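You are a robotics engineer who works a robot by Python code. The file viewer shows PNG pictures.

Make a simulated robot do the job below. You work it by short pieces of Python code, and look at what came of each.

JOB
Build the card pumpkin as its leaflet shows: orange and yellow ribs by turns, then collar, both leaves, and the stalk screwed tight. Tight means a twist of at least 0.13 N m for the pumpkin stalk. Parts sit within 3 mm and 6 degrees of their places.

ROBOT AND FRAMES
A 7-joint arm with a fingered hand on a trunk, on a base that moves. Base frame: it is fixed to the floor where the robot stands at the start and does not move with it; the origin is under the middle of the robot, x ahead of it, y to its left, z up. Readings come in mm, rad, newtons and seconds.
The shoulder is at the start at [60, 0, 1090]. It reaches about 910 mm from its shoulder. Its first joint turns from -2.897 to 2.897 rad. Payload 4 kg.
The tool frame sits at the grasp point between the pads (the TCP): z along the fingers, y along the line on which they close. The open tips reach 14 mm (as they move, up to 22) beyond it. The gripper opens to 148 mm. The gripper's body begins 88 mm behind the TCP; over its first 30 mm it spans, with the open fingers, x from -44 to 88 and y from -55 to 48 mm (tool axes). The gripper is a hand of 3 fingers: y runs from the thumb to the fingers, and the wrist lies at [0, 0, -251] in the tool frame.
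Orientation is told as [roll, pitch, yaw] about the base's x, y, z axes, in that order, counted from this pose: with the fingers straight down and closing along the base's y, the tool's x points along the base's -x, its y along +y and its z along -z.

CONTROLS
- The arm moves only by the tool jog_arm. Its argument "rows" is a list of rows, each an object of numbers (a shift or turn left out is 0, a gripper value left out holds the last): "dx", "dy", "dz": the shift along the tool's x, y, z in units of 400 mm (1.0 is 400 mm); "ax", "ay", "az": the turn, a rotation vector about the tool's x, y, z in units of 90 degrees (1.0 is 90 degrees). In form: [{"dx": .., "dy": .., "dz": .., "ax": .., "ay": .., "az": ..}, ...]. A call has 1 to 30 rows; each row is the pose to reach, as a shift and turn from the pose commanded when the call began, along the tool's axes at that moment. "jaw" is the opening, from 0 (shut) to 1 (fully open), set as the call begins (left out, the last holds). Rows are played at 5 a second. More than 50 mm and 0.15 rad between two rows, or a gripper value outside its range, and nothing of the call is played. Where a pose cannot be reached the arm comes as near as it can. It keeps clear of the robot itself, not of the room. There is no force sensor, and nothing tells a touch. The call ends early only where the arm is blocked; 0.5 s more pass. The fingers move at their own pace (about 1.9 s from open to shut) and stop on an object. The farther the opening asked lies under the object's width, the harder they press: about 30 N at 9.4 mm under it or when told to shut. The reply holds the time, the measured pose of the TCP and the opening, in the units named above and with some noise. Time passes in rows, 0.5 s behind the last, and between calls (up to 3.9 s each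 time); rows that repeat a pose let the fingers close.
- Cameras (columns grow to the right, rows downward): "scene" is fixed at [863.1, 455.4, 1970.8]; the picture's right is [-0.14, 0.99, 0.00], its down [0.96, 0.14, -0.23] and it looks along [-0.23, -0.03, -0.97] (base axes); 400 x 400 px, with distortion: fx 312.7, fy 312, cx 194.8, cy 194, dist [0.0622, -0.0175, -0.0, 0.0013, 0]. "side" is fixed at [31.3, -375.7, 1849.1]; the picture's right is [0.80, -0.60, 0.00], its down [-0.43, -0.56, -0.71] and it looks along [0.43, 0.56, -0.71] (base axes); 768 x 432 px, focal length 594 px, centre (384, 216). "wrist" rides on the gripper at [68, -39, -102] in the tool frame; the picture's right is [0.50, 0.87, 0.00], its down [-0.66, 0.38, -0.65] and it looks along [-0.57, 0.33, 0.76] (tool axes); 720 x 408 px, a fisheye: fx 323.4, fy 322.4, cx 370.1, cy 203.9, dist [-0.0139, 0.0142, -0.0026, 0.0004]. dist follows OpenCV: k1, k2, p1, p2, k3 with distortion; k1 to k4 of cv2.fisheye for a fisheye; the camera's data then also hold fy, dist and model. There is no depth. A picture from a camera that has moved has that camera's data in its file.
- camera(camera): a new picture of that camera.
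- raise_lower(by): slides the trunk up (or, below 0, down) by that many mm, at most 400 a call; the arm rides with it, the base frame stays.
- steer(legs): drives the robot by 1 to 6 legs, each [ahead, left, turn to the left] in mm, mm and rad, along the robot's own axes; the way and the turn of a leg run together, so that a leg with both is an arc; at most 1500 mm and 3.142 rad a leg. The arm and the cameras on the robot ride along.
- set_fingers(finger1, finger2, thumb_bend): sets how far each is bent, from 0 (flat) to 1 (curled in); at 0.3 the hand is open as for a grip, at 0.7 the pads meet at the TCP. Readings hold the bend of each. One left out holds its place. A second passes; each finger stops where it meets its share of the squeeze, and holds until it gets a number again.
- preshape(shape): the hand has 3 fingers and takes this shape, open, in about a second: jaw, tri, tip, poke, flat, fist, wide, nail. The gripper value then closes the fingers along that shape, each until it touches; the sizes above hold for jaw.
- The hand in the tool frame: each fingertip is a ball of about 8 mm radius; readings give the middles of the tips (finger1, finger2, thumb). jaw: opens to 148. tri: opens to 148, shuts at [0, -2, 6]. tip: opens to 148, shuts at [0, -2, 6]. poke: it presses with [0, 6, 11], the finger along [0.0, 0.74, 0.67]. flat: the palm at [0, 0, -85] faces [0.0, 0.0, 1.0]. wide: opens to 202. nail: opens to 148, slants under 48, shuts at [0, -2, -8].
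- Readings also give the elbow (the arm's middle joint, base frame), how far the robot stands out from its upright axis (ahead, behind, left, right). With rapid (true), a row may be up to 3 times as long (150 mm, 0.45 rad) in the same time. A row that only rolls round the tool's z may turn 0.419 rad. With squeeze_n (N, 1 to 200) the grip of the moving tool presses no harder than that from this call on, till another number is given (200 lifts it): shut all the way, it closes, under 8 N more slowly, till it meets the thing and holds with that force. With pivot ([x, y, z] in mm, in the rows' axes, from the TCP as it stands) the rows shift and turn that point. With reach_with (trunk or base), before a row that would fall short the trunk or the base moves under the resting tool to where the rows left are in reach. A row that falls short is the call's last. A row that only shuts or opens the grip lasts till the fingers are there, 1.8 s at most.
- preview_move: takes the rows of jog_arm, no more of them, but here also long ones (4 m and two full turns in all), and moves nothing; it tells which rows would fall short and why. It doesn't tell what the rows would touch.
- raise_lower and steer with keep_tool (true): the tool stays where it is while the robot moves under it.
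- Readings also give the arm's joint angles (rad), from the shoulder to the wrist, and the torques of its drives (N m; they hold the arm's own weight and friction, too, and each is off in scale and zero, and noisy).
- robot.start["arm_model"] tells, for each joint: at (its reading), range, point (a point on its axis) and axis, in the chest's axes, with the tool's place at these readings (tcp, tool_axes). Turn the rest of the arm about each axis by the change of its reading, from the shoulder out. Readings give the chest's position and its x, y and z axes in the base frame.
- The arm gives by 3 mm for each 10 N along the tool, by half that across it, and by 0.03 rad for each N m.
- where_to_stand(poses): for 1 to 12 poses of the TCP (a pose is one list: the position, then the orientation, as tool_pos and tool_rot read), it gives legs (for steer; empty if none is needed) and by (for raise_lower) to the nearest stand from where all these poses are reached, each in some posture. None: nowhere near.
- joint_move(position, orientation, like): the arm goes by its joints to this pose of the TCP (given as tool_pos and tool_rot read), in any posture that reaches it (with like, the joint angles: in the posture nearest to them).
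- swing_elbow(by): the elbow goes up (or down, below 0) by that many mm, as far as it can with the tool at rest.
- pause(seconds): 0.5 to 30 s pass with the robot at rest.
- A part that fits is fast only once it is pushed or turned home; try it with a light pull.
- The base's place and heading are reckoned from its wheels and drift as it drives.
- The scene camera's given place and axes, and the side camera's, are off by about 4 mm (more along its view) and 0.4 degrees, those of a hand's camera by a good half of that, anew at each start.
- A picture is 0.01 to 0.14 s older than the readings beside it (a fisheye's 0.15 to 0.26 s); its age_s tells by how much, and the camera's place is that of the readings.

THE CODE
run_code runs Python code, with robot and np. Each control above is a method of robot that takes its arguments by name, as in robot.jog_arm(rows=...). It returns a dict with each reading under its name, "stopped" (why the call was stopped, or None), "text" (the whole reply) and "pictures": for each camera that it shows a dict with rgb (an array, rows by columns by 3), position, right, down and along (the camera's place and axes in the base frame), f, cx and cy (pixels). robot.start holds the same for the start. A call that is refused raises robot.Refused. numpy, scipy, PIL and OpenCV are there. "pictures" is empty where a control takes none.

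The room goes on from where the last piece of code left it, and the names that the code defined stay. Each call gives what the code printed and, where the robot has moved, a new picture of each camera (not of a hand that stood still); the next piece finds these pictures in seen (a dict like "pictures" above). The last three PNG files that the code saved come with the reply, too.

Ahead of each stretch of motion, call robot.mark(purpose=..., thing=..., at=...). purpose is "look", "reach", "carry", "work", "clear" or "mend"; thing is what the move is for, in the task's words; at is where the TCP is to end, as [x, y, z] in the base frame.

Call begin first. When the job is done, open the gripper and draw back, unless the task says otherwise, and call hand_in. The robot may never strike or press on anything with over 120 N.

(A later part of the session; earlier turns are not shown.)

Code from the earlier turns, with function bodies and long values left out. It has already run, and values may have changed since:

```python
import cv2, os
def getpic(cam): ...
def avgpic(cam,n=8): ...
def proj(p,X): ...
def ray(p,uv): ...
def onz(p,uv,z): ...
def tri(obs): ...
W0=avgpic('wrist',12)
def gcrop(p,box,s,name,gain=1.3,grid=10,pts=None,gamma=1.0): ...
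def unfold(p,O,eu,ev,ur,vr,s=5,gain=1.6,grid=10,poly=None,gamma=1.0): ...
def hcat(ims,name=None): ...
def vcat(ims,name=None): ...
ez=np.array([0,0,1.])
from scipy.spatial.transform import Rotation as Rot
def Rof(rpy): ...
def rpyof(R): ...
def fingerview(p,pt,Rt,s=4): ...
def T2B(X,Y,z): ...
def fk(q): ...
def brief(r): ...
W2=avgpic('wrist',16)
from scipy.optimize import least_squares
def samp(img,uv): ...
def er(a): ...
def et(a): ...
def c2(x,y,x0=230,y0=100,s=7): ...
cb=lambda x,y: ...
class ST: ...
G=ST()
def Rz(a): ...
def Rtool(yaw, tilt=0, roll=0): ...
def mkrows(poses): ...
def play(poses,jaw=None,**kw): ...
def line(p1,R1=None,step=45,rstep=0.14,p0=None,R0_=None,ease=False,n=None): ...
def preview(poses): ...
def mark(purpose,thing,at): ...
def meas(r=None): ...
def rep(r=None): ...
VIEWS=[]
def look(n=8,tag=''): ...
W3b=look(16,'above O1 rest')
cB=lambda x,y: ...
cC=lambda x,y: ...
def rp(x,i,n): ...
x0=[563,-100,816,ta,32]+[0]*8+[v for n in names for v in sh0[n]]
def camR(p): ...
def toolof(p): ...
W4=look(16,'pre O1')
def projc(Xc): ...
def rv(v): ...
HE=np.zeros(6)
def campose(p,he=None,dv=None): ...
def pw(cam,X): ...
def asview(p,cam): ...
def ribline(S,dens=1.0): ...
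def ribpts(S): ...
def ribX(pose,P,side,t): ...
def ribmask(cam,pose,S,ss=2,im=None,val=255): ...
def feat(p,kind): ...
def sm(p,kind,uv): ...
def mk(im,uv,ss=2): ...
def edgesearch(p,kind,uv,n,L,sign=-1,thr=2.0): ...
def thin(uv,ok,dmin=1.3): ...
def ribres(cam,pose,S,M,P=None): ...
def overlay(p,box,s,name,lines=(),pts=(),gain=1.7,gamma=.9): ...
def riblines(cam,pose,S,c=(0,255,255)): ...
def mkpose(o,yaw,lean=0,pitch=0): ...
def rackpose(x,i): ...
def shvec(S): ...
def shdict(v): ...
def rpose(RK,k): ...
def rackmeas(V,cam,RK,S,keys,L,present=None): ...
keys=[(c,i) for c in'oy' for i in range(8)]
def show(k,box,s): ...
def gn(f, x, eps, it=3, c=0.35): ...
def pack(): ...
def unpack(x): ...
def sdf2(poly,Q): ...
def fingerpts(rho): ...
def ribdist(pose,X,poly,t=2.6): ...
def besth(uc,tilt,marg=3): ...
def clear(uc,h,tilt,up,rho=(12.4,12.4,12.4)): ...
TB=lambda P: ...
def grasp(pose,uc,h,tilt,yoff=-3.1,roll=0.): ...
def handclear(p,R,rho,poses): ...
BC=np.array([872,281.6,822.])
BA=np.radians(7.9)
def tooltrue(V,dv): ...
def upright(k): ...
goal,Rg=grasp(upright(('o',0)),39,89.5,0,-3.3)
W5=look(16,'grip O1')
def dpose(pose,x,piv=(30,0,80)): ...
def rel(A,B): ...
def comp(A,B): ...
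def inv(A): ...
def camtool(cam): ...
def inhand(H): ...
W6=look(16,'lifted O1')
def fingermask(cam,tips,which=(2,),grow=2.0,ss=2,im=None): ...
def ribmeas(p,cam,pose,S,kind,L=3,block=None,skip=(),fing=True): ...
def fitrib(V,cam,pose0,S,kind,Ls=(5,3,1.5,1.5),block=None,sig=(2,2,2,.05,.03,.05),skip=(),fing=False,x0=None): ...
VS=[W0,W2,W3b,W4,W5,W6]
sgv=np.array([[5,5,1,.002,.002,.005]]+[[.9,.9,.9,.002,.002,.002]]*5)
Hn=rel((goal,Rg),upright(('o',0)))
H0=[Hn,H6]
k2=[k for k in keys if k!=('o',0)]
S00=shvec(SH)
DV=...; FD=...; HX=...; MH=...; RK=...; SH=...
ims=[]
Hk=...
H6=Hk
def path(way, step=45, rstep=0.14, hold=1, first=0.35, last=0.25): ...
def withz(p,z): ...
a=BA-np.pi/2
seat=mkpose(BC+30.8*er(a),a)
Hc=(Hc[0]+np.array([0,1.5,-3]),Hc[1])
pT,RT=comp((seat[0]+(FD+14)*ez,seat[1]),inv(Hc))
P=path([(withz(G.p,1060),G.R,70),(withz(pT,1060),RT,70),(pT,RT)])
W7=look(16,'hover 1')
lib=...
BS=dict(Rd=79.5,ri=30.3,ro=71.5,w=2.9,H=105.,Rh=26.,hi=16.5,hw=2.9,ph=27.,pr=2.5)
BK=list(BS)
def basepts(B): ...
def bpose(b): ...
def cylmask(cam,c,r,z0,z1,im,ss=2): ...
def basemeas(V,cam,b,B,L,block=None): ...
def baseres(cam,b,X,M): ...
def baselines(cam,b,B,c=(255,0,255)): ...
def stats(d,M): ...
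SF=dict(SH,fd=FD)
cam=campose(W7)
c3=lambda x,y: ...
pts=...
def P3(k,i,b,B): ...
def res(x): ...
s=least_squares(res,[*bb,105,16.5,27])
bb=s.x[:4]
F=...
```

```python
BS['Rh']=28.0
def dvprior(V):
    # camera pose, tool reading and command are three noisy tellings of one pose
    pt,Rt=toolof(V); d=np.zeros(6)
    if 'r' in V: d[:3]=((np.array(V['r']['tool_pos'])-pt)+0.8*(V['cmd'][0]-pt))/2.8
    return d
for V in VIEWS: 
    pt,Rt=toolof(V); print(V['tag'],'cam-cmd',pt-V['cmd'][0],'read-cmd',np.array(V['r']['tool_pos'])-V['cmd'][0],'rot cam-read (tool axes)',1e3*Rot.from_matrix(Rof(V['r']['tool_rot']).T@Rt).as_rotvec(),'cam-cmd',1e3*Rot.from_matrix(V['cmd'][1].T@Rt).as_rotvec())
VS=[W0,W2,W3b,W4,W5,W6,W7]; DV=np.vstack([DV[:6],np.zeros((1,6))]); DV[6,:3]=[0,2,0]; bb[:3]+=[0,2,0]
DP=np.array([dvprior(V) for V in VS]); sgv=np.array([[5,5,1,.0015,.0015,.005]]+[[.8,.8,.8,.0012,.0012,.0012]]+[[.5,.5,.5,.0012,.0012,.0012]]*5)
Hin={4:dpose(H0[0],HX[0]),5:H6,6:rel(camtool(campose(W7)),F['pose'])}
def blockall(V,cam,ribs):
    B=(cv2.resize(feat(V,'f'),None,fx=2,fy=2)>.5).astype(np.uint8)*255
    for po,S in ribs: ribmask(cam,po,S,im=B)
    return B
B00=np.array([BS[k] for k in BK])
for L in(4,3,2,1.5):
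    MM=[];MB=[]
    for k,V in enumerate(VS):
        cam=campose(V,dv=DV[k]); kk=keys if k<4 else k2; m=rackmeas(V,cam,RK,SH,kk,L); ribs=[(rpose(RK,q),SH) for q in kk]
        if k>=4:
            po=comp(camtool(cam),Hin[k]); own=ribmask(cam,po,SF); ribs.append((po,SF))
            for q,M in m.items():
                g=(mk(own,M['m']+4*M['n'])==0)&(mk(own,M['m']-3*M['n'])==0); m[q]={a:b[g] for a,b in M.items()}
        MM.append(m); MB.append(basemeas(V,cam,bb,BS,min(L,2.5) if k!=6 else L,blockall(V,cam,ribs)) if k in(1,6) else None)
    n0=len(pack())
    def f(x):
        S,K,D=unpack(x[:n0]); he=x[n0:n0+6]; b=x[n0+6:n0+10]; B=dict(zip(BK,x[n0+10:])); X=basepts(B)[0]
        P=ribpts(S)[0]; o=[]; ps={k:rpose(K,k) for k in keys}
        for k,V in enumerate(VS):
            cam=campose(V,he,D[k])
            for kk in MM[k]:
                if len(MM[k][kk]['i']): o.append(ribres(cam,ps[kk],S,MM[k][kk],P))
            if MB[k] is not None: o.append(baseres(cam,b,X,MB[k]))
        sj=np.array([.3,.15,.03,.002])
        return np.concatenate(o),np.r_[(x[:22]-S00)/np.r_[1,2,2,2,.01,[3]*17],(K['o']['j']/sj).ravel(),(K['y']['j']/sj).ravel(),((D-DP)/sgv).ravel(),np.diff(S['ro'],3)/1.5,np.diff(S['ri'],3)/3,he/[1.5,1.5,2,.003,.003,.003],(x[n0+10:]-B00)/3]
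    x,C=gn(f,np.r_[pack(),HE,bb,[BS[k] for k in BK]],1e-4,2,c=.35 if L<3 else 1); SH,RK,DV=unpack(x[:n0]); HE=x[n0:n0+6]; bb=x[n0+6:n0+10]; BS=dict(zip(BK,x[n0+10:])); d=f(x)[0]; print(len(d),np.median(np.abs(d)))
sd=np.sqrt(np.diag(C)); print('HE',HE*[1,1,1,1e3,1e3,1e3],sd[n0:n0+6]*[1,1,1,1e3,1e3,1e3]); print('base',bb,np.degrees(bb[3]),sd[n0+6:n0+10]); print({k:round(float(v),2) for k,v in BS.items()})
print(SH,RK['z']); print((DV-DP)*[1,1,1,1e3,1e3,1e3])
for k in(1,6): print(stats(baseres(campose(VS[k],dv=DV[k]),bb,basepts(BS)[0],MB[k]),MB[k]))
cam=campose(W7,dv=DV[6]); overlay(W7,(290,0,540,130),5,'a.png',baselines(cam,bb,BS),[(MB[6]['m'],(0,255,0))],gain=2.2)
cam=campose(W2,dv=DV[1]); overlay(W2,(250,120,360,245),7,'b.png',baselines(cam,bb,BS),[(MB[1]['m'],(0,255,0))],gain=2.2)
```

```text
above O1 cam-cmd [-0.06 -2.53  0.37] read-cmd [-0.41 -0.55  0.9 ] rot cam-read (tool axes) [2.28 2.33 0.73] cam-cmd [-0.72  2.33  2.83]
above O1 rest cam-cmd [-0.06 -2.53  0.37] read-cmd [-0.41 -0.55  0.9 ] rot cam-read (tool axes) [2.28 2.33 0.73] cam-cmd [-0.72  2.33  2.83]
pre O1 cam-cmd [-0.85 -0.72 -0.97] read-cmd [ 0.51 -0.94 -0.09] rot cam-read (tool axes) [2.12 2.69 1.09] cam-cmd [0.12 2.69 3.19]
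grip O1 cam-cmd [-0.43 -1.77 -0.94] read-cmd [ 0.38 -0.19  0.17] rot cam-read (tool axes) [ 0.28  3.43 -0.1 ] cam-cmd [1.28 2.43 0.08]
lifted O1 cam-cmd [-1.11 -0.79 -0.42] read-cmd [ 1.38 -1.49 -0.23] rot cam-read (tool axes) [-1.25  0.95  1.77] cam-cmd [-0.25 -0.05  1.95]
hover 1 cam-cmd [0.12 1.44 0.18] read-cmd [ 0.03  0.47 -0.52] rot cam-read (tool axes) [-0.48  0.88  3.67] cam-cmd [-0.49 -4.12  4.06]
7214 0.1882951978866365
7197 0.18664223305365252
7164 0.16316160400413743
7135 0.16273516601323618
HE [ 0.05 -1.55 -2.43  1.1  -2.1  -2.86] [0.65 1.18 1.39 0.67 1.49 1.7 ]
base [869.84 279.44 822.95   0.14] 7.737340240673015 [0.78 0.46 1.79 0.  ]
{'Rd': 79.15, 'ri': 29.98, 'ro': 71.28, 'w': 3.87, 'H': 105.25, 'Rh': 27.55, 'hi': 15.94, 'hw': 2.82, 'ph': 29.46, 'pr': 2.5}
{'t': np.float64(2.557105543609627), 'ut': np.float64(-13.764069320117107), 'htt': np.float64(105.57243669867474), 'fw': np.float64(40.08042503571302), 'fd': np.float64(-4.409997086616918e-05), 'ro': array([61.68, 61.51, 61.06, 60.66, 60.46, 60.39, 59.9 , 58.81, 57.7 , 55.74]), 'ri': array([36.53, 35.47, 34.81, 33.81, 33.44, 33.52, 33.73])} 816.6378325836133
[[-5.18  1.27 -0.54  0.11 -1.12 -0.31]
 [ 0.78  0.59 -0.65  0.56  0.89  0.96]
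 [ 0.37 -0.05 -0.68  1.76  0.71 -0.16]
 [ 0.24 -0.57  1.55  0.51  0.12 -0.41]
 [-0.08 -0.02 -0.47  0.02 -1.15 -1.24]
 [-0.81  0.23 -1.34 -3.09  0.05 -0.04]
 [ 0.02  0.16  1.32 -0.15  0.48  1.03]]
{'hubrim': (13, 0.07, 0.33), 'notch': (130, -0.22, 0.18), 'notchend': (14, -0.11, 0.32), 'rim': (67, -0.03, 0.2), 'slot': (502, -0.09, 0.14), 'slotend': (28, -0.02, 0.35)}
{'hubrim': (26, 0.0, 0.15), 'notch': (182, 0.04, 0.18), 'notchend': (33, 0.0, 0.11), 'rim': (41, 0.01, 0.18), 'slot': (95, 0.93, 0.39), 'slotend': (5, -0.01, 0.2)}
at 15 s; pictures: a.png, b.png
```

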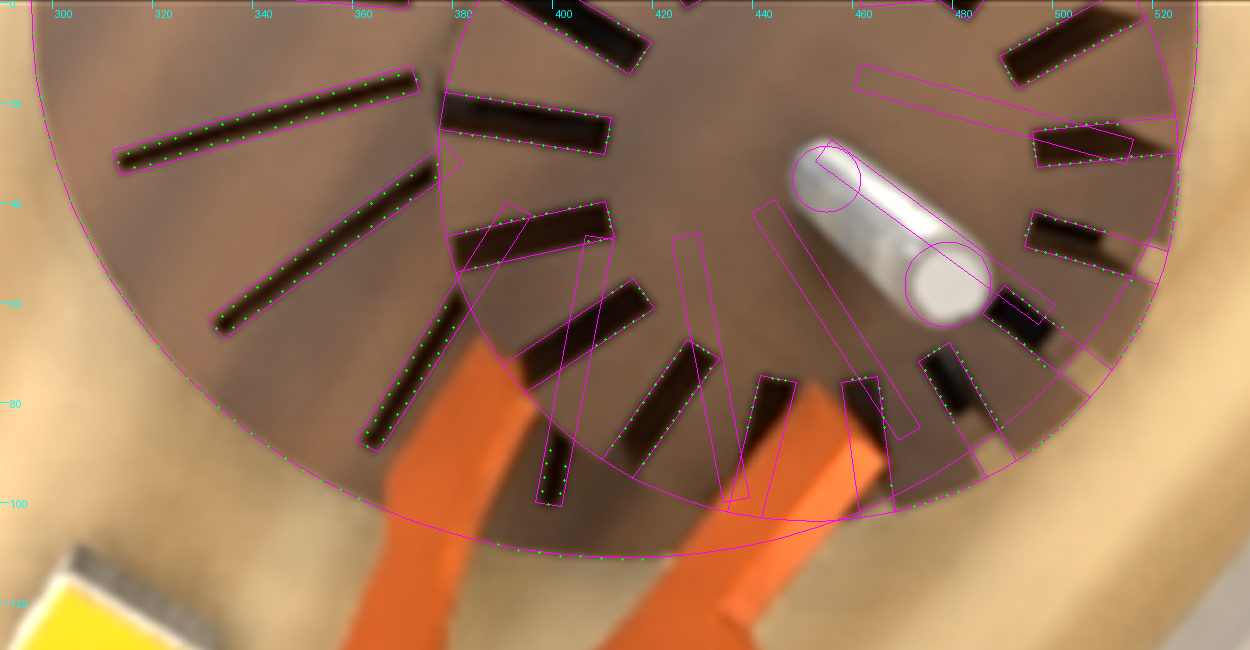

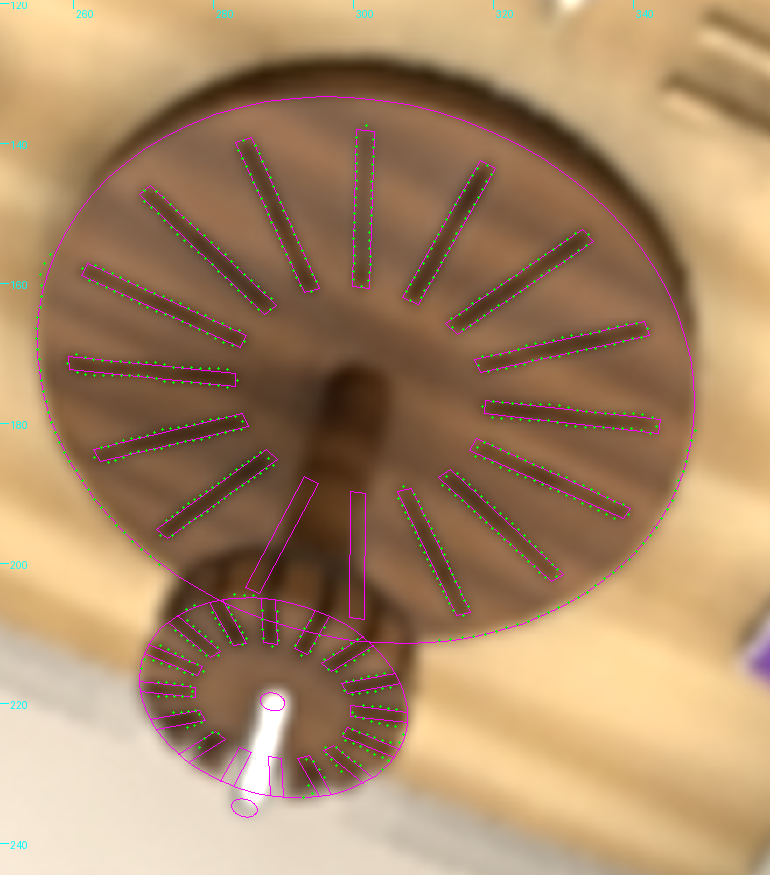

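```python
lib=r'''
R_IN=30.55
def seatpose(i,b=None): b=bb if b is None else b; a=b[3]+i*np.pi/8; return mkpose(b[:3]+R_IN*er(a),a)
PLACED={}   # slot -> colour
def hubmask(cam,im,b=None):
    b=bb if b is None else b; cylmask(cam,b[:3],BS['Rh'],BS['H']-13,BS['H'],im); cylmask(cam,b[:3],7.5,0,BS['H']-13,im); return cylmask(cam,b[:3],BS['pr'],BS['H'],BS['H']+BS['ph'],im)
def fitbase(V,dv0,held=None,Ls=(4,2.5,1.5),sigp=2.0):
    x=np.r_[dv0,2.9,2.82]; dp=dvprior(V); B0=None
    for L in Ls:
        cam=campose(V,dv=x[:6]); ribs=[(seatpose(i),SH) for i in PLACED]
        if held is not None: ribs.append((comp(camtool(cam),held),SF))
        blk=blockall(V,cam,ribs)
        # tongues lie flush in their notches: keep the far notches and slots only where nothing hides them
        M=basemeas(V,cam,bb,dict(BS,w=x[6],hw=x[7]),L,blk)
        def f(x): return baseres(campose(V,dv=x[:6]),bb,basepts(dict(BS,w=x[6],hw=x[7]))[0],M),np.r_[(x[:3]-dp[:3])/sigp,x[3:6]/[.002,.002,.006],(x[6]-2.9)/.5,(x[7]-2.82)/.3]
        x,C=gn(f,x,1e-4,2,c=.35 if L<2.6 else 1.5)
    d=f(x)[0]; return dict(dv=x[:6],cam=campose(V,dv=x[:6]),M=M,d=d,w=x[6:],sd=np.sqrt(np.diag(C)),n=len(d),med=np.median(np.abs(d)))
def fitheld(V,cam,H,kind,slot=None,Ls=(5,3,1.5,1.5),sig=(2,2,2,.05,.03,.05),inslot=False):
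    pose=comp(camtool(cam),H); x=np.zeros(6); thumb=fingermask(cam,V['r']['fingertips'])
    hub=hubmask(cam,np.zeros_like(thumb)); others=thumb.copy()
    for i,c in PLACED.items():
        if i==slot: continue
        sp=seatpose(i); front=(slot-i)%16 in(1,2,3,4,5)
        if front or c==kind: ribmask(cam,sp,SH,im=others)
    for L in Ls:
        po=dpose(pose,x); e=rel(seatpose(slot),po); up=e[0][2]+20*e[1][2,0]
        S=dict(SH,fd=min(FD,max(up,0)))
        Ma=ribmeas(V,cam,po,S,kind,L,others,fing=False); P0=ribpts(S)[0]
        Z=ribX(po,P0[Ma['i']],Ma['side'],S['t'])[:,2]-bb[2]
        hid=(mk(hub,Ma['m']+3*Ma['n'])>0)|(mk(hub,Ma['m']-2*Ma['n'])>0)
        g=~(hid&(Z<BS['H']+.3))
        if up<FD-.2: g&=Ma['name']!='fbot'
        M={a:b[g] for a,b in Ma.items()}
        f=lambda x:(ribres(cam,dpose(pose,x),S,M,P0),x/np.array(sig))
        x,C=gn(f,x,1e-4,2,c=0.35 if L<2.5 else 1.5)
    d=f(x)[0]; po=dpose(pose,x)
    return dict(pose=po,H=rel(camtool(cam),po),M=M,d=d,med=np.median(np.abs(d)),n=len(d),x=x,sd=np.sqrt(np.diag(C)),S=S)
KEY=np.array([[0,0,-10.5],[40,0,-10.5],[-13.7,0,95],[-3,0,95],[39,0,87]])
def errs(pose,slot):
    e=rel(seatpose(slot),pose); return e[0]+KEY@e[1].T-KEY
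def survey(V,slot,kind,H,dv0=None,pic='a.png',box=(290,0,540,220),s=4.5,Ls=(5,3,1.5,1.5),Lb=(4,2.5,1.5)):
    FB=fitbase(V,dvprior(V) if dv0 is None else dv0,H,Lb); FR=fitheld(V,FB['cam'],H,kind,slot,Ls); FB=fitbase(V,FB['dv'],FR['H'],(1.5,)); FR=fitheld(V,FB['cam'],FR['H'],kind,slot,(1.5,))
    T=camtool(FB['cam']); E=errs(FR['pose'],slot)
    print('base n',FB['n'],'med %.2f'%FB['med'],'dv',FB['dv']*[1,1,1,1e3,1e3,1e3],'| rib n',FR['n'],'med %.2f'%FR['med'],inhand(FR['H']))
    print(' tool-cmd',T[0]-V['cmd'][0],'  off seat at footin,footout,tip,root,pinch: side',E[:,1],'out',E[[0,2],0],'up',E[[0,1,2],2])
    if pic: overlay(V,box,s,pic,baselines(FB['cam'],bb,dict(BS,w=FB['w'][0]))[2*slot:2*slot+2]+riblines(FB['cam'],FR['pose'],FR['S'])[1:],[(FR['M']['m'],(0,255,0)),(FB['M']['m'],(255,255,0))],gain=2.1)
    return dict(FB=FB,FR=FR,T=T,H=FR['H'],E=E,pose=FR['pose'],cmd=V['cmd'])
def cmdfor(Z,want):
    # command that brings the held rib from its measured pose to the wanted one
    D=comp(want,inv(Z['pose'])); return comp(D,Z['cmd'])
def lifted(slot,up,pitch=0,side=0,out=0):
    o,R=seatpose(slot); return dpose((o+up*ez+side*R[:,1]+out*R[:,0],R),np.array([0,0,0,0,pitch,0]),(20,0,-10.5))
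'''
open('lib9.py','w').write(lib); exec(lib)
BS['w']=2.85; BS['ro']=71.0; BS['ri']=30.1; FD=10.7; SH['fd']=0.; SF=dict(SH,fd=FD)
Z=survey(W7,12,'o',Hin[6],DV[6]); print(Z['FB']['sd'],Z['FR']['sd']); print(stats(Z['FR']['d'],Z['FR']['M']))
c=cmdfor(Z,lifted(12,FD+3.5)); print(c[0]-G.p,1e3*Rot.from_matrix(c[1]@G.R.T).as_rotvec())
P=line(c[0],c[1],n=3,ease=True); r=play(P+P[-1:]); rep()
W8=look(16,'hover 1b'); Z=survey(W8,12,'o',Z['H'],pic='b.png',box=(340,20,500,160),s=7)
```

```text
base n 383 med 0.09 dv [ 0.13 -0.67  1.2   0.8   2.21  0.27] | rib n 174 med 0.20 pinch (u,n,h) [39.36 -1.81 85.24]  rot(deg) [-0.35 -1.14  1.01]
 tool-cmd [-1.91  2.99  1.95]   off seat at footin,footout,tip,root,pinch: side [3.27 2.58 3.44 3.25 2.52] out [-2.98 -5.49] up [26.89 27.84 26.53]
[0.09 0.08 0.12 0.   0.   0.   0.08 0.03] [0.11 0.1  0.2  0.   0.   0.  ]
{'fbot': (20, -0.16, 0.11), 'fout': (6, -0.16, 0.11), 'in': (56, -0.24, 0.33), 'out': (56, -0.04, 0.31), 'step': (8, -0.15, 0.06), 'tbot': (10, -0.3, 0.33), 'tip': (8, 0.26, 0.47), 'ttop': (10, -0.21, 0.42)}
[ -1.72  -5.62 -13.68] [23.45  4.14 17.38]
t 15.5 stop None pos [881.7 208.2 926.1] err [ 0.25  1.   -0.04] rot err(mrad) [-1.83  0.06 -1.76] w 0.7 bend [0.71, 0.71, 0.7] 
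  tips [[4.1, 4.8, 4.2], [-4.7, 5.5, 4.9], [-0.5, -6.9, 5.6]] q [-0.192, 1.004, -0.559, 1.211, 0.557, 1.08, -0.426] tq [0.14, -12.85, -2.66, -4.88, 0.14, 0.07, 0.02] trunk 5.0
base n 373 med 0.09 dv [ 0.99  1.3  -0.4  -4.33 -0.86  1.99] | rib n 190 med 0.25 pinch (u,n,h) [39.32 -2.19 86.08]  rot(deg) [ 0.07 -0.63  0.7 ]
 tool-cmd [-1.66  2.62  0.59]   off seat at footin,footout,tip,root,pinch: side [-0.33 -0.04  0.31  0.39  0.64] out [-0.35  0.44] up [12.2 11.9 12.3]
at 16 s; pictures: scene, wrist, side, a.png, b.png
```

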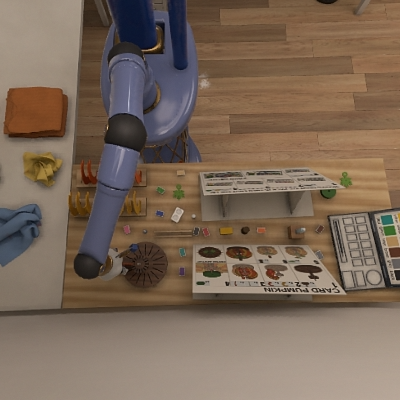

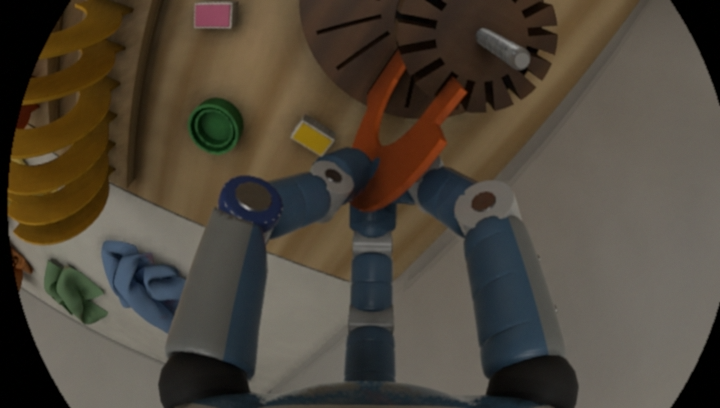

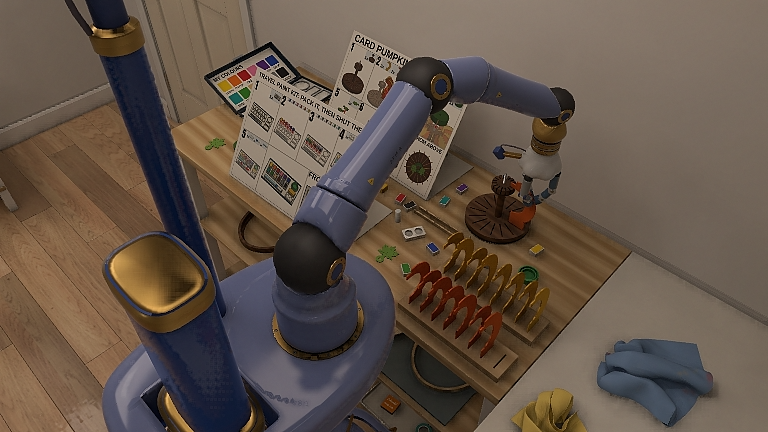

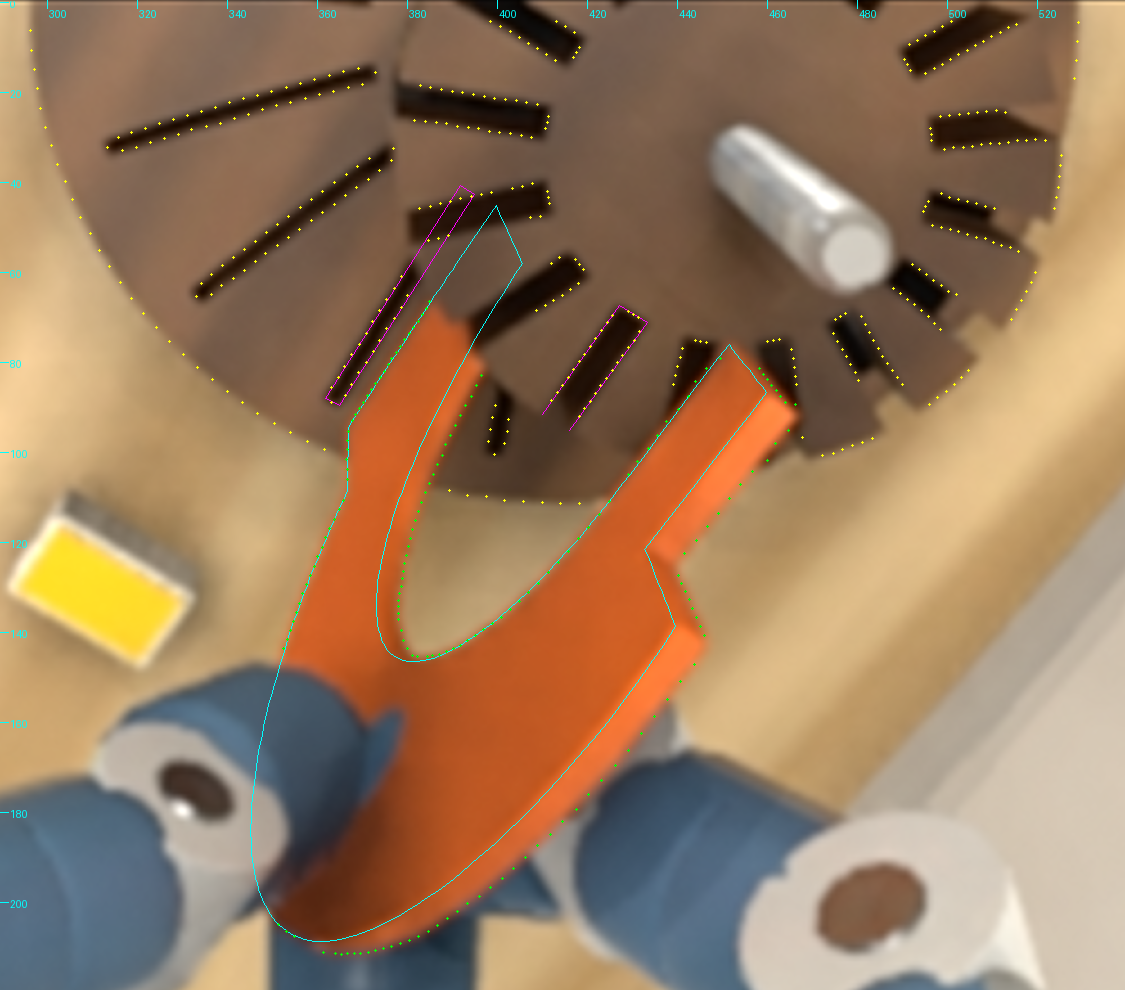

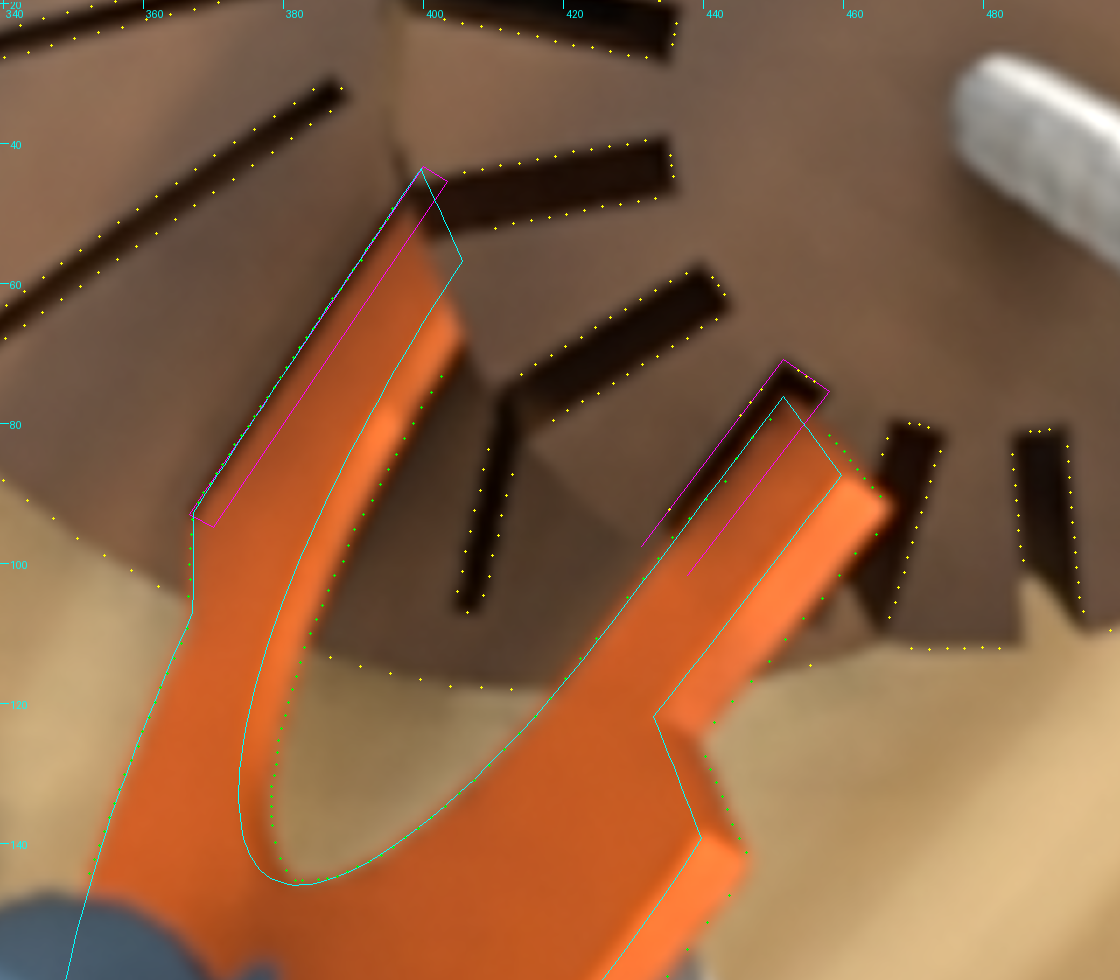

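```python
Z8=Z; Z7=survey(W7,12,'o',Z8['H'],DV[6],pic=None)
inh=[(W7,Z7),(W8,Z8)]
ro0=SH['ro'].copy()
MM=[rackmeas(V,campose(V,dv=DV[k]),RK,SH,keys,1.5) for k,V in enumerate(VS[:4])]
n0=len(pack()); Hh=Z8['H']
def f(x):
    S,K,D=unpack(x[:n0]); P=ribpts(S)[0]; o=[]; ps={k:rpose(K,k) for k in keys}; hx=x[n0:n0+6]; fd=x[n0+6]; eb=x[n0+7:n0+9]
    for k in(2,3):
        cam=campose(VS[k],dv=D[k])
        for kk in MM[k]:
            if len(MM[k][kk]['i']) and kk[0]=='o': o.append(ribres(cam,ps[kk],S,MM[k][kk],P)+eb[0])
    for V,Zk in inh:
        cam=Zk['FB']['cam']; d=ribres(cam,comp(camtool(cam),dpose(Hh,hx)),dict(S,fd=fd),Zk['FR']['M'])+eb[1]; o+= [d,d]
    sj=np.array([.3,.15,.03,.002])
    return np.concatenate(o),np.r_[(x[:22]-S00)/np.r_[1,2,2,2,.01,[3]*17],(K['o']['j']/sj).ravel(),(x[26:29]-x0[26:29])/.01,(x[61:93]-x0[61:93])/.01,((D-DP)/sgv).ravel(),np.diff(S['ro'],3)/2.5,np.diff(S['ri'],3)/4,hx/[3,3,3,.05,.05,.05],(fd-10.7)/2,eb/.4]
x0=np.r_[pack(),np.zeros(6),FD,0,0]
x,C=gn(f,x0,1e-4,4); S2,K2,D2_=unpack(x[:n0]); sd=np.sqrt(np.diag(C)); print(S2,'fd',x[n0+6],sd[n0+6],'bias',x[n0+7:],inhand(dpose(Hh,x[n0:n0+6])),sd[n0:n0+6]); print(sd[:22])
for V,Zk in inh:
    cam=Zk['FB']['cam']; po=comp(camtool(cam),dpose(Hh,x[n0:n0+6])); d=ribres(cam,po,dict(S2,fd=x[n0+6]),Zk['FR']['M'])+x[n0+8]; print(stats(d,Zk['FR']['M'])); E=errs(po,12); print(E.T)
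    print(np.round(d,1).tolist())
```

```text
base n 383 med 0.09 dv [ 0.13 -0.67  1.2   0.8   2.21  0.27] | rib n 174 med 0.20 pinch (u,n,h) [39.36 -1.81 85.24]  rot(deg) [-0.35 -1.14  1.01]
 tool-cmd [-1.91  2.99  1.95]   off seat at footin,footout,tip,root,pinch: side [3.27 2.58 3.44 3.25 2.52] out [-2.98 -5.49] up [26.89 27.84 26.53]
{'t': np.float64(2.827842570041273), 'ut': np.float64(-13.80588692321415), 'htt': np.float64(105.02515658506896), 'fw': np.float64(40.401747955986636), 'fd': np.float64(-0.00018335016645086151), 'ro': array([62.43, 62.33, 61.73, 61.19, 60.81, 60.52, 59.85, 58.39, 56.93, 55.19]), 'ri': array([37.12, 35.82, 34.98, 33.48, 32.77, 33.23, 33.02])} fd 15.6041061807021 0.6492801200598113 bias [-0.17 -0.12] pinch (u,n,h) [39.01 -2.15 85.8 ]  rot(deg) [-0.41 -1.24  1.29] [0.12 0.13 0.37 0.   0.   0.  ]
[0.08 0.06 0.42 0.23 0.01 0.49 0.31 0.29 0.23 0.19 0.25 0.33 0.4  0.43 0.45 0.35 0.28 0.23 0.14 0.17 0.32 0.4 ]
{'fbot': (20, 0.68, 0.11), 'fout': (6, -0.02, 0.11), 'in': (56, 0.06, 0.13), 'out': (56, 0.02, 0.15), 'step': (8, -0.04, 0.06), 'tbot': (10, -0.14, 0.33), 'tip': (8, -0.15, 0.47), 'ttop': (10, 0.09, 0.39)}
[[-2.44 -2.46 -5.12 -5.12 -4.94]
 [ 3.9   3.    4.02  3.78  2.86]
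 [26.28 27.3  25.9  26.17 27.24]]
[0.0, 0.1, 0.0, -0.1, -0.1, 0.0, -0.1, 0.2, 0.1, -0.1, -0.1, -0.0, -0.0, 0.0, -0.0, 0.0, -0.1, 0.3, 0.2, 0.0, -0.6, -0.2, -0.1, 0.0, 0.1, 0.0, 0.1, 0.1, 0.1, 0.0, -0.1, -0.2, -0.2, -0.4, -0.2, 0.0, 0.1, 0.2, -0.0, -0.0, -0.1, 0.0, 0.1, 0.2, 0.1, 0.1, -0.2, 0.2, 0.1, -0.1, -0.1, 0.1, 0.1, 0.1, 0.2, 0.0, -0.0, -0.0, -0.1, 0.0, -0.1, -0.2, -0.0, -0.0, 0.3, 0.2, 0.1, 0.1, 0.1, 0.1, 0.0, -1.0, -0.2, -0.5, -1.5, -0.2, 0.0, -0.2, 0.1, -0.1, -0.1, -0.2, 0.5, -0.7, -0.7, 0.0, -0.1, -0.4, -0.2, -0.1, -0.2, -0.0, 0.3, 0.1, 0.0, -0.1, 0.0, -0.1, -0.1, 0.0, 0.0, -0.0, 0.1, 0.1, -0.0, -0.1, -0.0, 0.2, 0.1, 0.2, 0.2, 0.1, -0.0, -0.1, -0.1, -0.2, 0.0, 0.0, -0.0, 0.3, 0.3, 0.2, 0.2, 0.3, 0.0, -0.0, 0.0, 0.2, 0.1, -0.0, 0.2, 0.2, 0.2, 0.3, 0.2, 0.3, 0.2, 0.2, 0.1, 0.0, 0.3, 0.2, 0.1, 0.1, 0.0, -0.1, 0.0, 0.0, 0.4, 0.7, 0.8, 0.9, 0.8, 0.7, 0.6, 0.8, 0.7, 0.6, 0.7, 0.8, 0.8, 0.7, 0.7, 0.6, 0.7, 0.6, 0.7, 0.9, 0.2, -0.0, -0.1, -0.2, 0.0, 0.0]
{'fbot': (31, -0.13, 0.1), 'fout': (6, 0.01, 0.14), 'in': (61, -0.07, 0.15), 'out': (56, 0.03, 0.14), 'step': (8, 0.03, 0.07), 'tbot': (10, 0.11, 0.34), 'tip': (8, 0.08, 0.13), 'ttop': (10, -0.4, 0.37)}
[[ 0.99  0.99  0.67  0.67  0.7 ]
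 [ 0.84  0.72  0.74  0.71  0.59]
 [12.08 12.2  12.04 12.07 12.2 ]]
[-0.1, 0.1, 0.0, -0.0, -0.1, 0.1, 0.1, 0.1, 0.3, 0.1, -0.1, 0.0, 0.0, 0.0, -0.0, 0.1, -0.1, -0.1, 0.2, 0.2, 0.0, -0.3, -0.1, -0.0, -0.1, -0.0, -0.0, 0.2, 0.1, 0.2, 0.1, -0.2, -0.2, -0.4, -0.1, -0.0, 0.2, 0.2, -0.1, -0.2, -0.1, -0.1, 0.2, 0.1, 0.3, 0.3, -0.1, -0.0, 0.1, -0.2, -0.1, 0.0, 0.1, 0.1, 0.2, -0.1, 0.0, 0.2, 0.2, 0.1, 0.0, -0.0, 0.0, -0.0, 0.2, 0.1, -0.2, -0.4, -0.3, -0.4, -0.7, -0.6, -0.4, -1.1, -0.2, 0.1, 0.1, 0.1, 0.0, -0.0, 0.1, 0.3, 0.7, 0.1, 0.2, 0.9, 0.2, 0.1, -0.3, 0.0, -0.0, -0.2, -0.2, -0.2, -0.2, 0.0, 0.1, -0.0, 0.0, 0.0, 0.1, -0.0, 0.0, 0.0, 0.0, 0.0, 0.1, 0.2, 0.1, 0.1, 0.1, 0.2, 0.0, -0.2, -0.2, -0.5, -0.2, -0.1, -0.1, 0.1, 0.1, 0.1, 0.1, 0.1, -0.2, -0.2, -0.1, -0.0, -0.0, -0.2, -0.1, -0.1, -0.1, 0.0, 0.1, 0.0, -0.1, -0.1, -0.1, -0.1, -0.3, -0.1, 0.1, -0.1, -0.2, -0.3, -0.3, -0.3, -0.2, -0.3, -0.1, -0.2, -0.3, -0.4, -0.2, -0.2, -0.2, -0.2, 0.1, -0.1, -0.1, -0.1, -0.3, -0.2, -0.2, -0.2, -0.2, -0.2, -0.1, -0.3, -0.2, -0.1, -0.0, -0.2, -0.1, -0.0, -0.1, -0.2, -0.1, -0.1, -0.1, -0.1, -0.1, 0.1, 0.2, 0.2, 0.0, -0.1, 0.0, -0.2]
at 16 s; pictures: none, as the robot has not moved
```

```python
cam=Z7['FB']['cam']; po=Z7['pose']; M=Z7['FR']['M']
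for V in (W6,W7,W8):
    d,g,b,fi,fo=edgesearch(V,'o',M['m'],M['n'],2.5); g&=fo<.45*fi
    print(V['tag'],{n:round(float(np.median(d[g&(M['name']==n)])),2) for n in('fbot','fout','in','tbot','tip','ttop','step') if (g&(M['name']==n)).any()})
    o=M['name']=='out'; print('  out',np.round(d[o],1).tolist()); o=M['name']=='in'; print('  in',np.round(d[o],1).tolist())
hcat([gcrop(V,(355,35,420,115),7,None,gain=2.2) for V in (W6,W7,W8)],'a.png')
D8=avgpic('side',16); gcrop(D8,(480,150,560,245),10,'b.png',gain=2)
```

```text
lifted O1 {'fbot': 1.19, 'fout': -0.1, 'in': -0.08, 'tbot': 0.43, 'tip': 0.01}
  out [1.0, 0.8, 0.5, 0.5, 0.6, 0.5, 0.3, 0.4, 0.5, 0.4, 0.3, 0.4, 0.3, 0.4, 0.2, 0.3, 0.1, -0.4, -0.2, -0.3, -0.4, 0.1, 0.2, 0.4, 0.3, 0.4, 0.4, 0.4, 0.3, 0.3, 0.1, 0.1, 0.3, 0.1, 0.2, 0.2, 0.4, 0.8, 0.6, 0.6, 0.3, 0.6, 0.6, 0.5, 0.4, 0.5, 0.5, 0.7, 0.6, 0.3, 0.3, 0.4, 0.3, 0.4, -1.1, 0.8]
  in [0.8, 0.1, -0.1, -1.8, 2.3, -0.7, -0.4, -0.7, -0.8, -1.0, -1.1, -0.6, -0.9, -1.1, -5.0, 0.9, 0.6, 0.7, 0.6, 0.6, 0.4, 0.6, 0.6, 0.8, 0.7, 0.5, 0.3, 0.5, 0.5, 0.3, 0.2, 0.3, 0.1, -0.0, -0.1, -0.1, -0.2, -0.4, -0.1, -0.2, -0.5, -0.4, -0.4, -0.6, -0.6, -0.8, -1.0, -1.3, -0.9, -1.0, -1.2, -1.2, -1.3, -1.3, -1.2, -1.4]
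hover 1 {'fbot': 0.0, 'fout': 0.0, 'in': -0.0, 'tbot': -0.0, 'tip': -0.0, 'ttop': -0.0, 'step': 0.0}
  out [0.0, 0.0, 0.0, 0.0, -0.0, 0.0, -0.0, -0.0, -0.0, -0.0, -0.0, -0.0, 0.0, 0.0, -0.0, -0.0, 0.0, 0.0, -0.0, 0.0, -0.0, 0.0, 0.0, 0.0, -0.0, 0.0, -0.0, 0.0, 0.0, 0.0, 0.0, 0.0, 0.0, 0.0, -0.0, -0.0, -0.0, 0.0, -0.0, -0.0, -0.0, 0.0, 0.0, -0.0, 0.0, -0.0, 0.0, 0.0, -0.0, 0.0, -0.0, 0.0, -0.0, -0.0, 0.0, -0.0]
  in [0.0, -0.0, 0.0, 0.0, -0.0, 0.0, 0.0, 0.0, 0.0, 0.0, 0.0, 0.0, 0.0, 0.0, -0.0, -0.0, 0.0, -0.0, -0.0, 0.0, -0.0, 0.0, 0.0, 0.0, -0.0, -0.0, 0.0, 0.0, -0.0, -0.0, 0.0, 0.0, -0.0, -0.0, -0.0, -0.0, -0.0, -0.0, 0.0, -0.0, 0.0, -0.0, -0.0, 0.0, -0.0, 0.0, -0.0, -0.0, -0.0, -0.0, -0.0, -0.0, 0.0, -0.0, -0.0, -0.0]
hover 1b {'fbot': 0.79, 'fout': -0.03, 'in': 0.14, 'tbot': -0.26, 'tip': -0.24, 'ttop': 0.38, 'step': -0.12}
  out [-0.0, 0.0, 0.0, 0.1, -0.1, -0.1, -0.1, -0.1, 0.0, 0.0, 0.0, -0.1, 0.1, 0.0, 0.0, 0.0, 0.0, 0.2, -0.1, -0.0, 0.1, 0.2, 0.1, 0.1, 0.2, 0.2, 0.1, 0.0, -0.0, -0.1, -0.2, -0.1, -0.1, -0.0, 0.1, 0.1, -0.1, -0.0, 0.1, 0.1, 0.1, 0.1, -0.0, 0.0, -0.1, -0.1, -0.1, 0.2, 0.0, 0.1, 0.0, 0.1, 0.0, 0.0, 0.1, 0.1]
  in [0.4, 0.3, 0.2, -0.2, -0.1, -0.0, -0.1, 0.0, -0.0, -0.0, 0.0, 0.1, -0.0, -0.1, -0.2, -0.0, 0.1, 0.1, 0.0, 0.0, 0.1, 0.2, 0.2, 0.2, 0.2, 0.2, 0.0, 0.2, 0.2, 0.1, 0.1, 0.2, 0.2, 0.1, 0.1, 0.1, 0.2, 0.2, 0.2, 0.3, 0.2, 0.1, 0.0, 0.3, 0.3, 0.3, 0.1, 0.2, 0.5, 0.2, 0.1, 0.1, 0.3, 0.2, 0.4, 0.1]
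at 16 s; pictures: a.png, b.png
```

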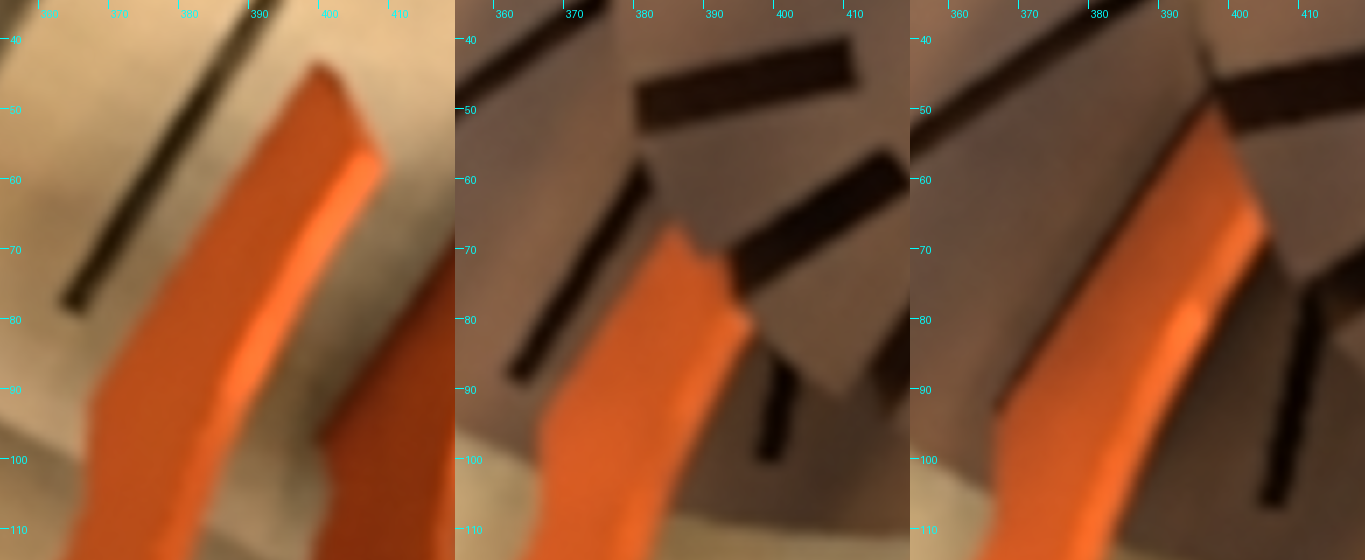

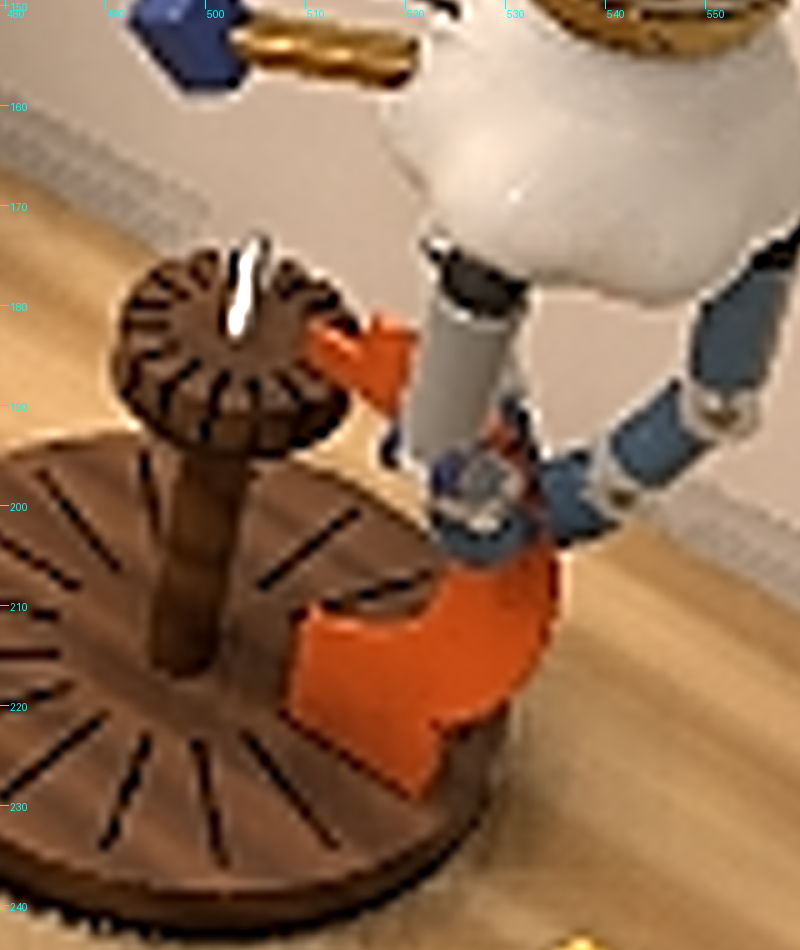

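```python
def prof(V,m,n,R=5):
    s=np.arange(-R,R+.01,.5); Q=m[:,None]+s[None,:,None]*n[:,None]; return s,samp(V['f32'].astype(float),Q).mean(0)
def showprof(s,P):
    Y=P@[.299,.587,.114]
    for nm,v in(('R',P[:,0]),('G',P[:,1]),('B',P[:,2]),('Y',Y),('Cr',P[:,0]-Y),('Cb',P[:,2]-Y)): print('  ',nm,np.round(v,0).astype(int).tolist())
M=Z8['FB']['M']; g=(M['name']=='notch')&np.isin(M['slot'],[9,10,11]); s,P=prof(W8,M['m'][g],M['n'][g]); print('notch'); showprof(s,P)
M=Z7['FR']['M']; g=M['name']=='fbot'; s,P=prof(W7,M['m'][g],M['n'][g]); print('fbot W7'); showprof(s,P)
s,P=prof(W8,M['m'][g],M['n'][g]); print('fbot W8'); showprof(s,P)
g=(M['name']=='out')&(M['m'][:,1]<140)&(M['m'][:,0]<380); s,P=prof(W8,M['m'][g],M['n'][g]); print('out vs table W8'); showprof(s,P)
I=W8['f32'].astype(float); Y=I@[.299,.587,.114]; Cr=I[...,0]-Y
print(np.round(Cr[100,384:400],1)); print(np.round(Cr[101,384:400],1)); print(np.round(Y[100,384:400],1))
a=getpic('wrist')['rgb'].astype(float)-I; print('noise',a[250:400,570:680].reshape(-1,3).std(0),np.corrcoef(a[250:400,570:680].reshape(-1,3).T), np.corrcoef(a[250:400,570:680,0].ravel(),a[250:400,571:681,0].ravel())[0,1])
```

```text
notch
   R [9, 9, 9, 9, 10, 10, 10, 11, 15, 22, 30, 39, 45, 49, 52, 52, 52, 52, 52, 52, 52]
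   G [5, 5, 5, 5, 5, 5, 5, 5, 8, 14, 21, 28, 34, 37, 39, 39, 39, 39, 38, 38, 38]
   B [2, 2, 2, 2, 2, 2, 2, 2, 4, 8, 15, 21, 26, 29, 30, 30, 30, 29, 29, 29, 29]
   Y [6, 6, 6, 6, 6, 6, 6, 7, 10, 15, 23, 30, 36, 40, 41, 42, 42, 42, 41, 41, 41]
   Cr [4, 3, 3, 4, 4, 4, 4, 5, 5, 6, 7, 8, 9, 10, 10, 10, 11, 11, 11, 11, 11]
   Cb [-4, -3, -3, -4, -4, -4, -4, -5, -6, -7, -8, -9, -10, -11, -12, -12, -12, -12, -12, -12, -12]
fbot W7
   R [87, 87, 87, 87, 87, 86, 84, 81, 77, 72, 65, 59, 54, 51, 49, 47, 45, 41, 36, 30, 23]
   G [38, 38, 38, 38, 38, 38, 38, 38, 37, 36, 35, 33, 33, 33, 33, 33, 32, 29, 25, 20, 14]
   B [16, 16, 16, 16, 16, 17, 18, 19, 19, 20, 20, 20, 20, 22, 23, 23, 23, 21, 17, 13, 8]
   Y [50, 50, 50, 50, 50, 50, 50, 49, 47, 45, 42, 40, 38, 37, 37, 36, 35, 32, 27, 22, 16]
   Cr [37, 37, 37, 37, 36, 36, 34, 33, 30, 27, 23, 20, 17, 14, 12, 11, 10, 9, 8, 8, 7]
   Cb [-35, -34, -34, -34, -34, -33, -32, -30, -28, -25, -22, -20, -17, -15, -14, -13, -12, -11, -10, -9, -8]
fbot W8
   R [77, 76, 75, 74, 73, 72, 70, 66, 61, 53, 45, 38, 35, 35, 37, 39, 41, 42, 43, 43, 44]
   G [33, 33, 33, 32, 32, 32, 32, 30, 28, 24, 20, 17, 17, 20, 24, 27, 29, 29, 30, 30, 31]
   B [14, 14, 14, 14, 14, 15, 15, 15, 14, 11, 9, 7, 9, 12, 16, 19, 20, 21, 21, 21, 22]
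   Y [44, 44, 43, 43, 42, 42, 41, 39, 36, 31, 26, 22, 22, 24, 27, 30, 31, 32, 33, 33, 34]
   Cr [33, 32, 32, 31, 31, 30, 29, 27, 24, 22, 19, 16, 13, 11, 10, 10, 10, 10, 10, 10, 10]
   Cb [-30, -30, -29, -29, -28, -27, -26, -24, -22, -20, -17, -15, -13, -12, -11, -11, -11, -11, -12, -12, -12]
out vs table W8
   R [98, 98, 98, 98, 97, 97, 95, 94, 93, 92, 91, 90, 88, 87, 86, 86, 86, 86, 86, 87, 88]
   G [41, 41, 41, 41, 41, 41, 42, 44, 46, 50, 54, 59, 62, 65, 67, 68, 69, 70, 70, 71, 72]
   B [15, 15, 15, 15, 16, 16, 17, 19, 22, 26, 31, 36, 40, 43, 45, 46, 47, 48, 48, 49, 50]
   Y [55, 55, 55, 55, 55, 55, 55, 56, 57, 60, 63, 65, 68, 69, 70, 71, 71, 72, 73, 73, 74]
   Cr [43, 43, 43, 43, 42, 42, 40, 38, 36, 32, 28, 24, 21, 18, 16, 15, 14, 14, 14, 14, 14]
   Cb [-40, -40, -40, -40, -40, -39, -38, -37, -35, -33, -31, -29, -27, -26, -25, -25, -25, -24, -24, -24, -24]
[47.9 46.6 42.7 35.5 26.2 17.  10.8  8.3  7.9  8.2  8.5  8.5  8.7  8.9  9.1  9.2]
[48.  45.7 40.2 31.9 22.  14.2  9.7  8.   7.9  8.4  8.5  8.8  8.7  8.9  9.2  9.1]
[63.1 63.  59.5 50.6 36.3 25.5 22.4 23.2 24.6 24.8 25.8 26.2 26.2 26.3 26.7 26.9]
noise [0.78 0.78 0.79] [[1.   0.61 0.61]
 [0.61 1.   0.61]
 [0.61 0.61 1.  ]] 0.1790773421116809
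at 16 s; pictures: none, as the robot has not moved
```

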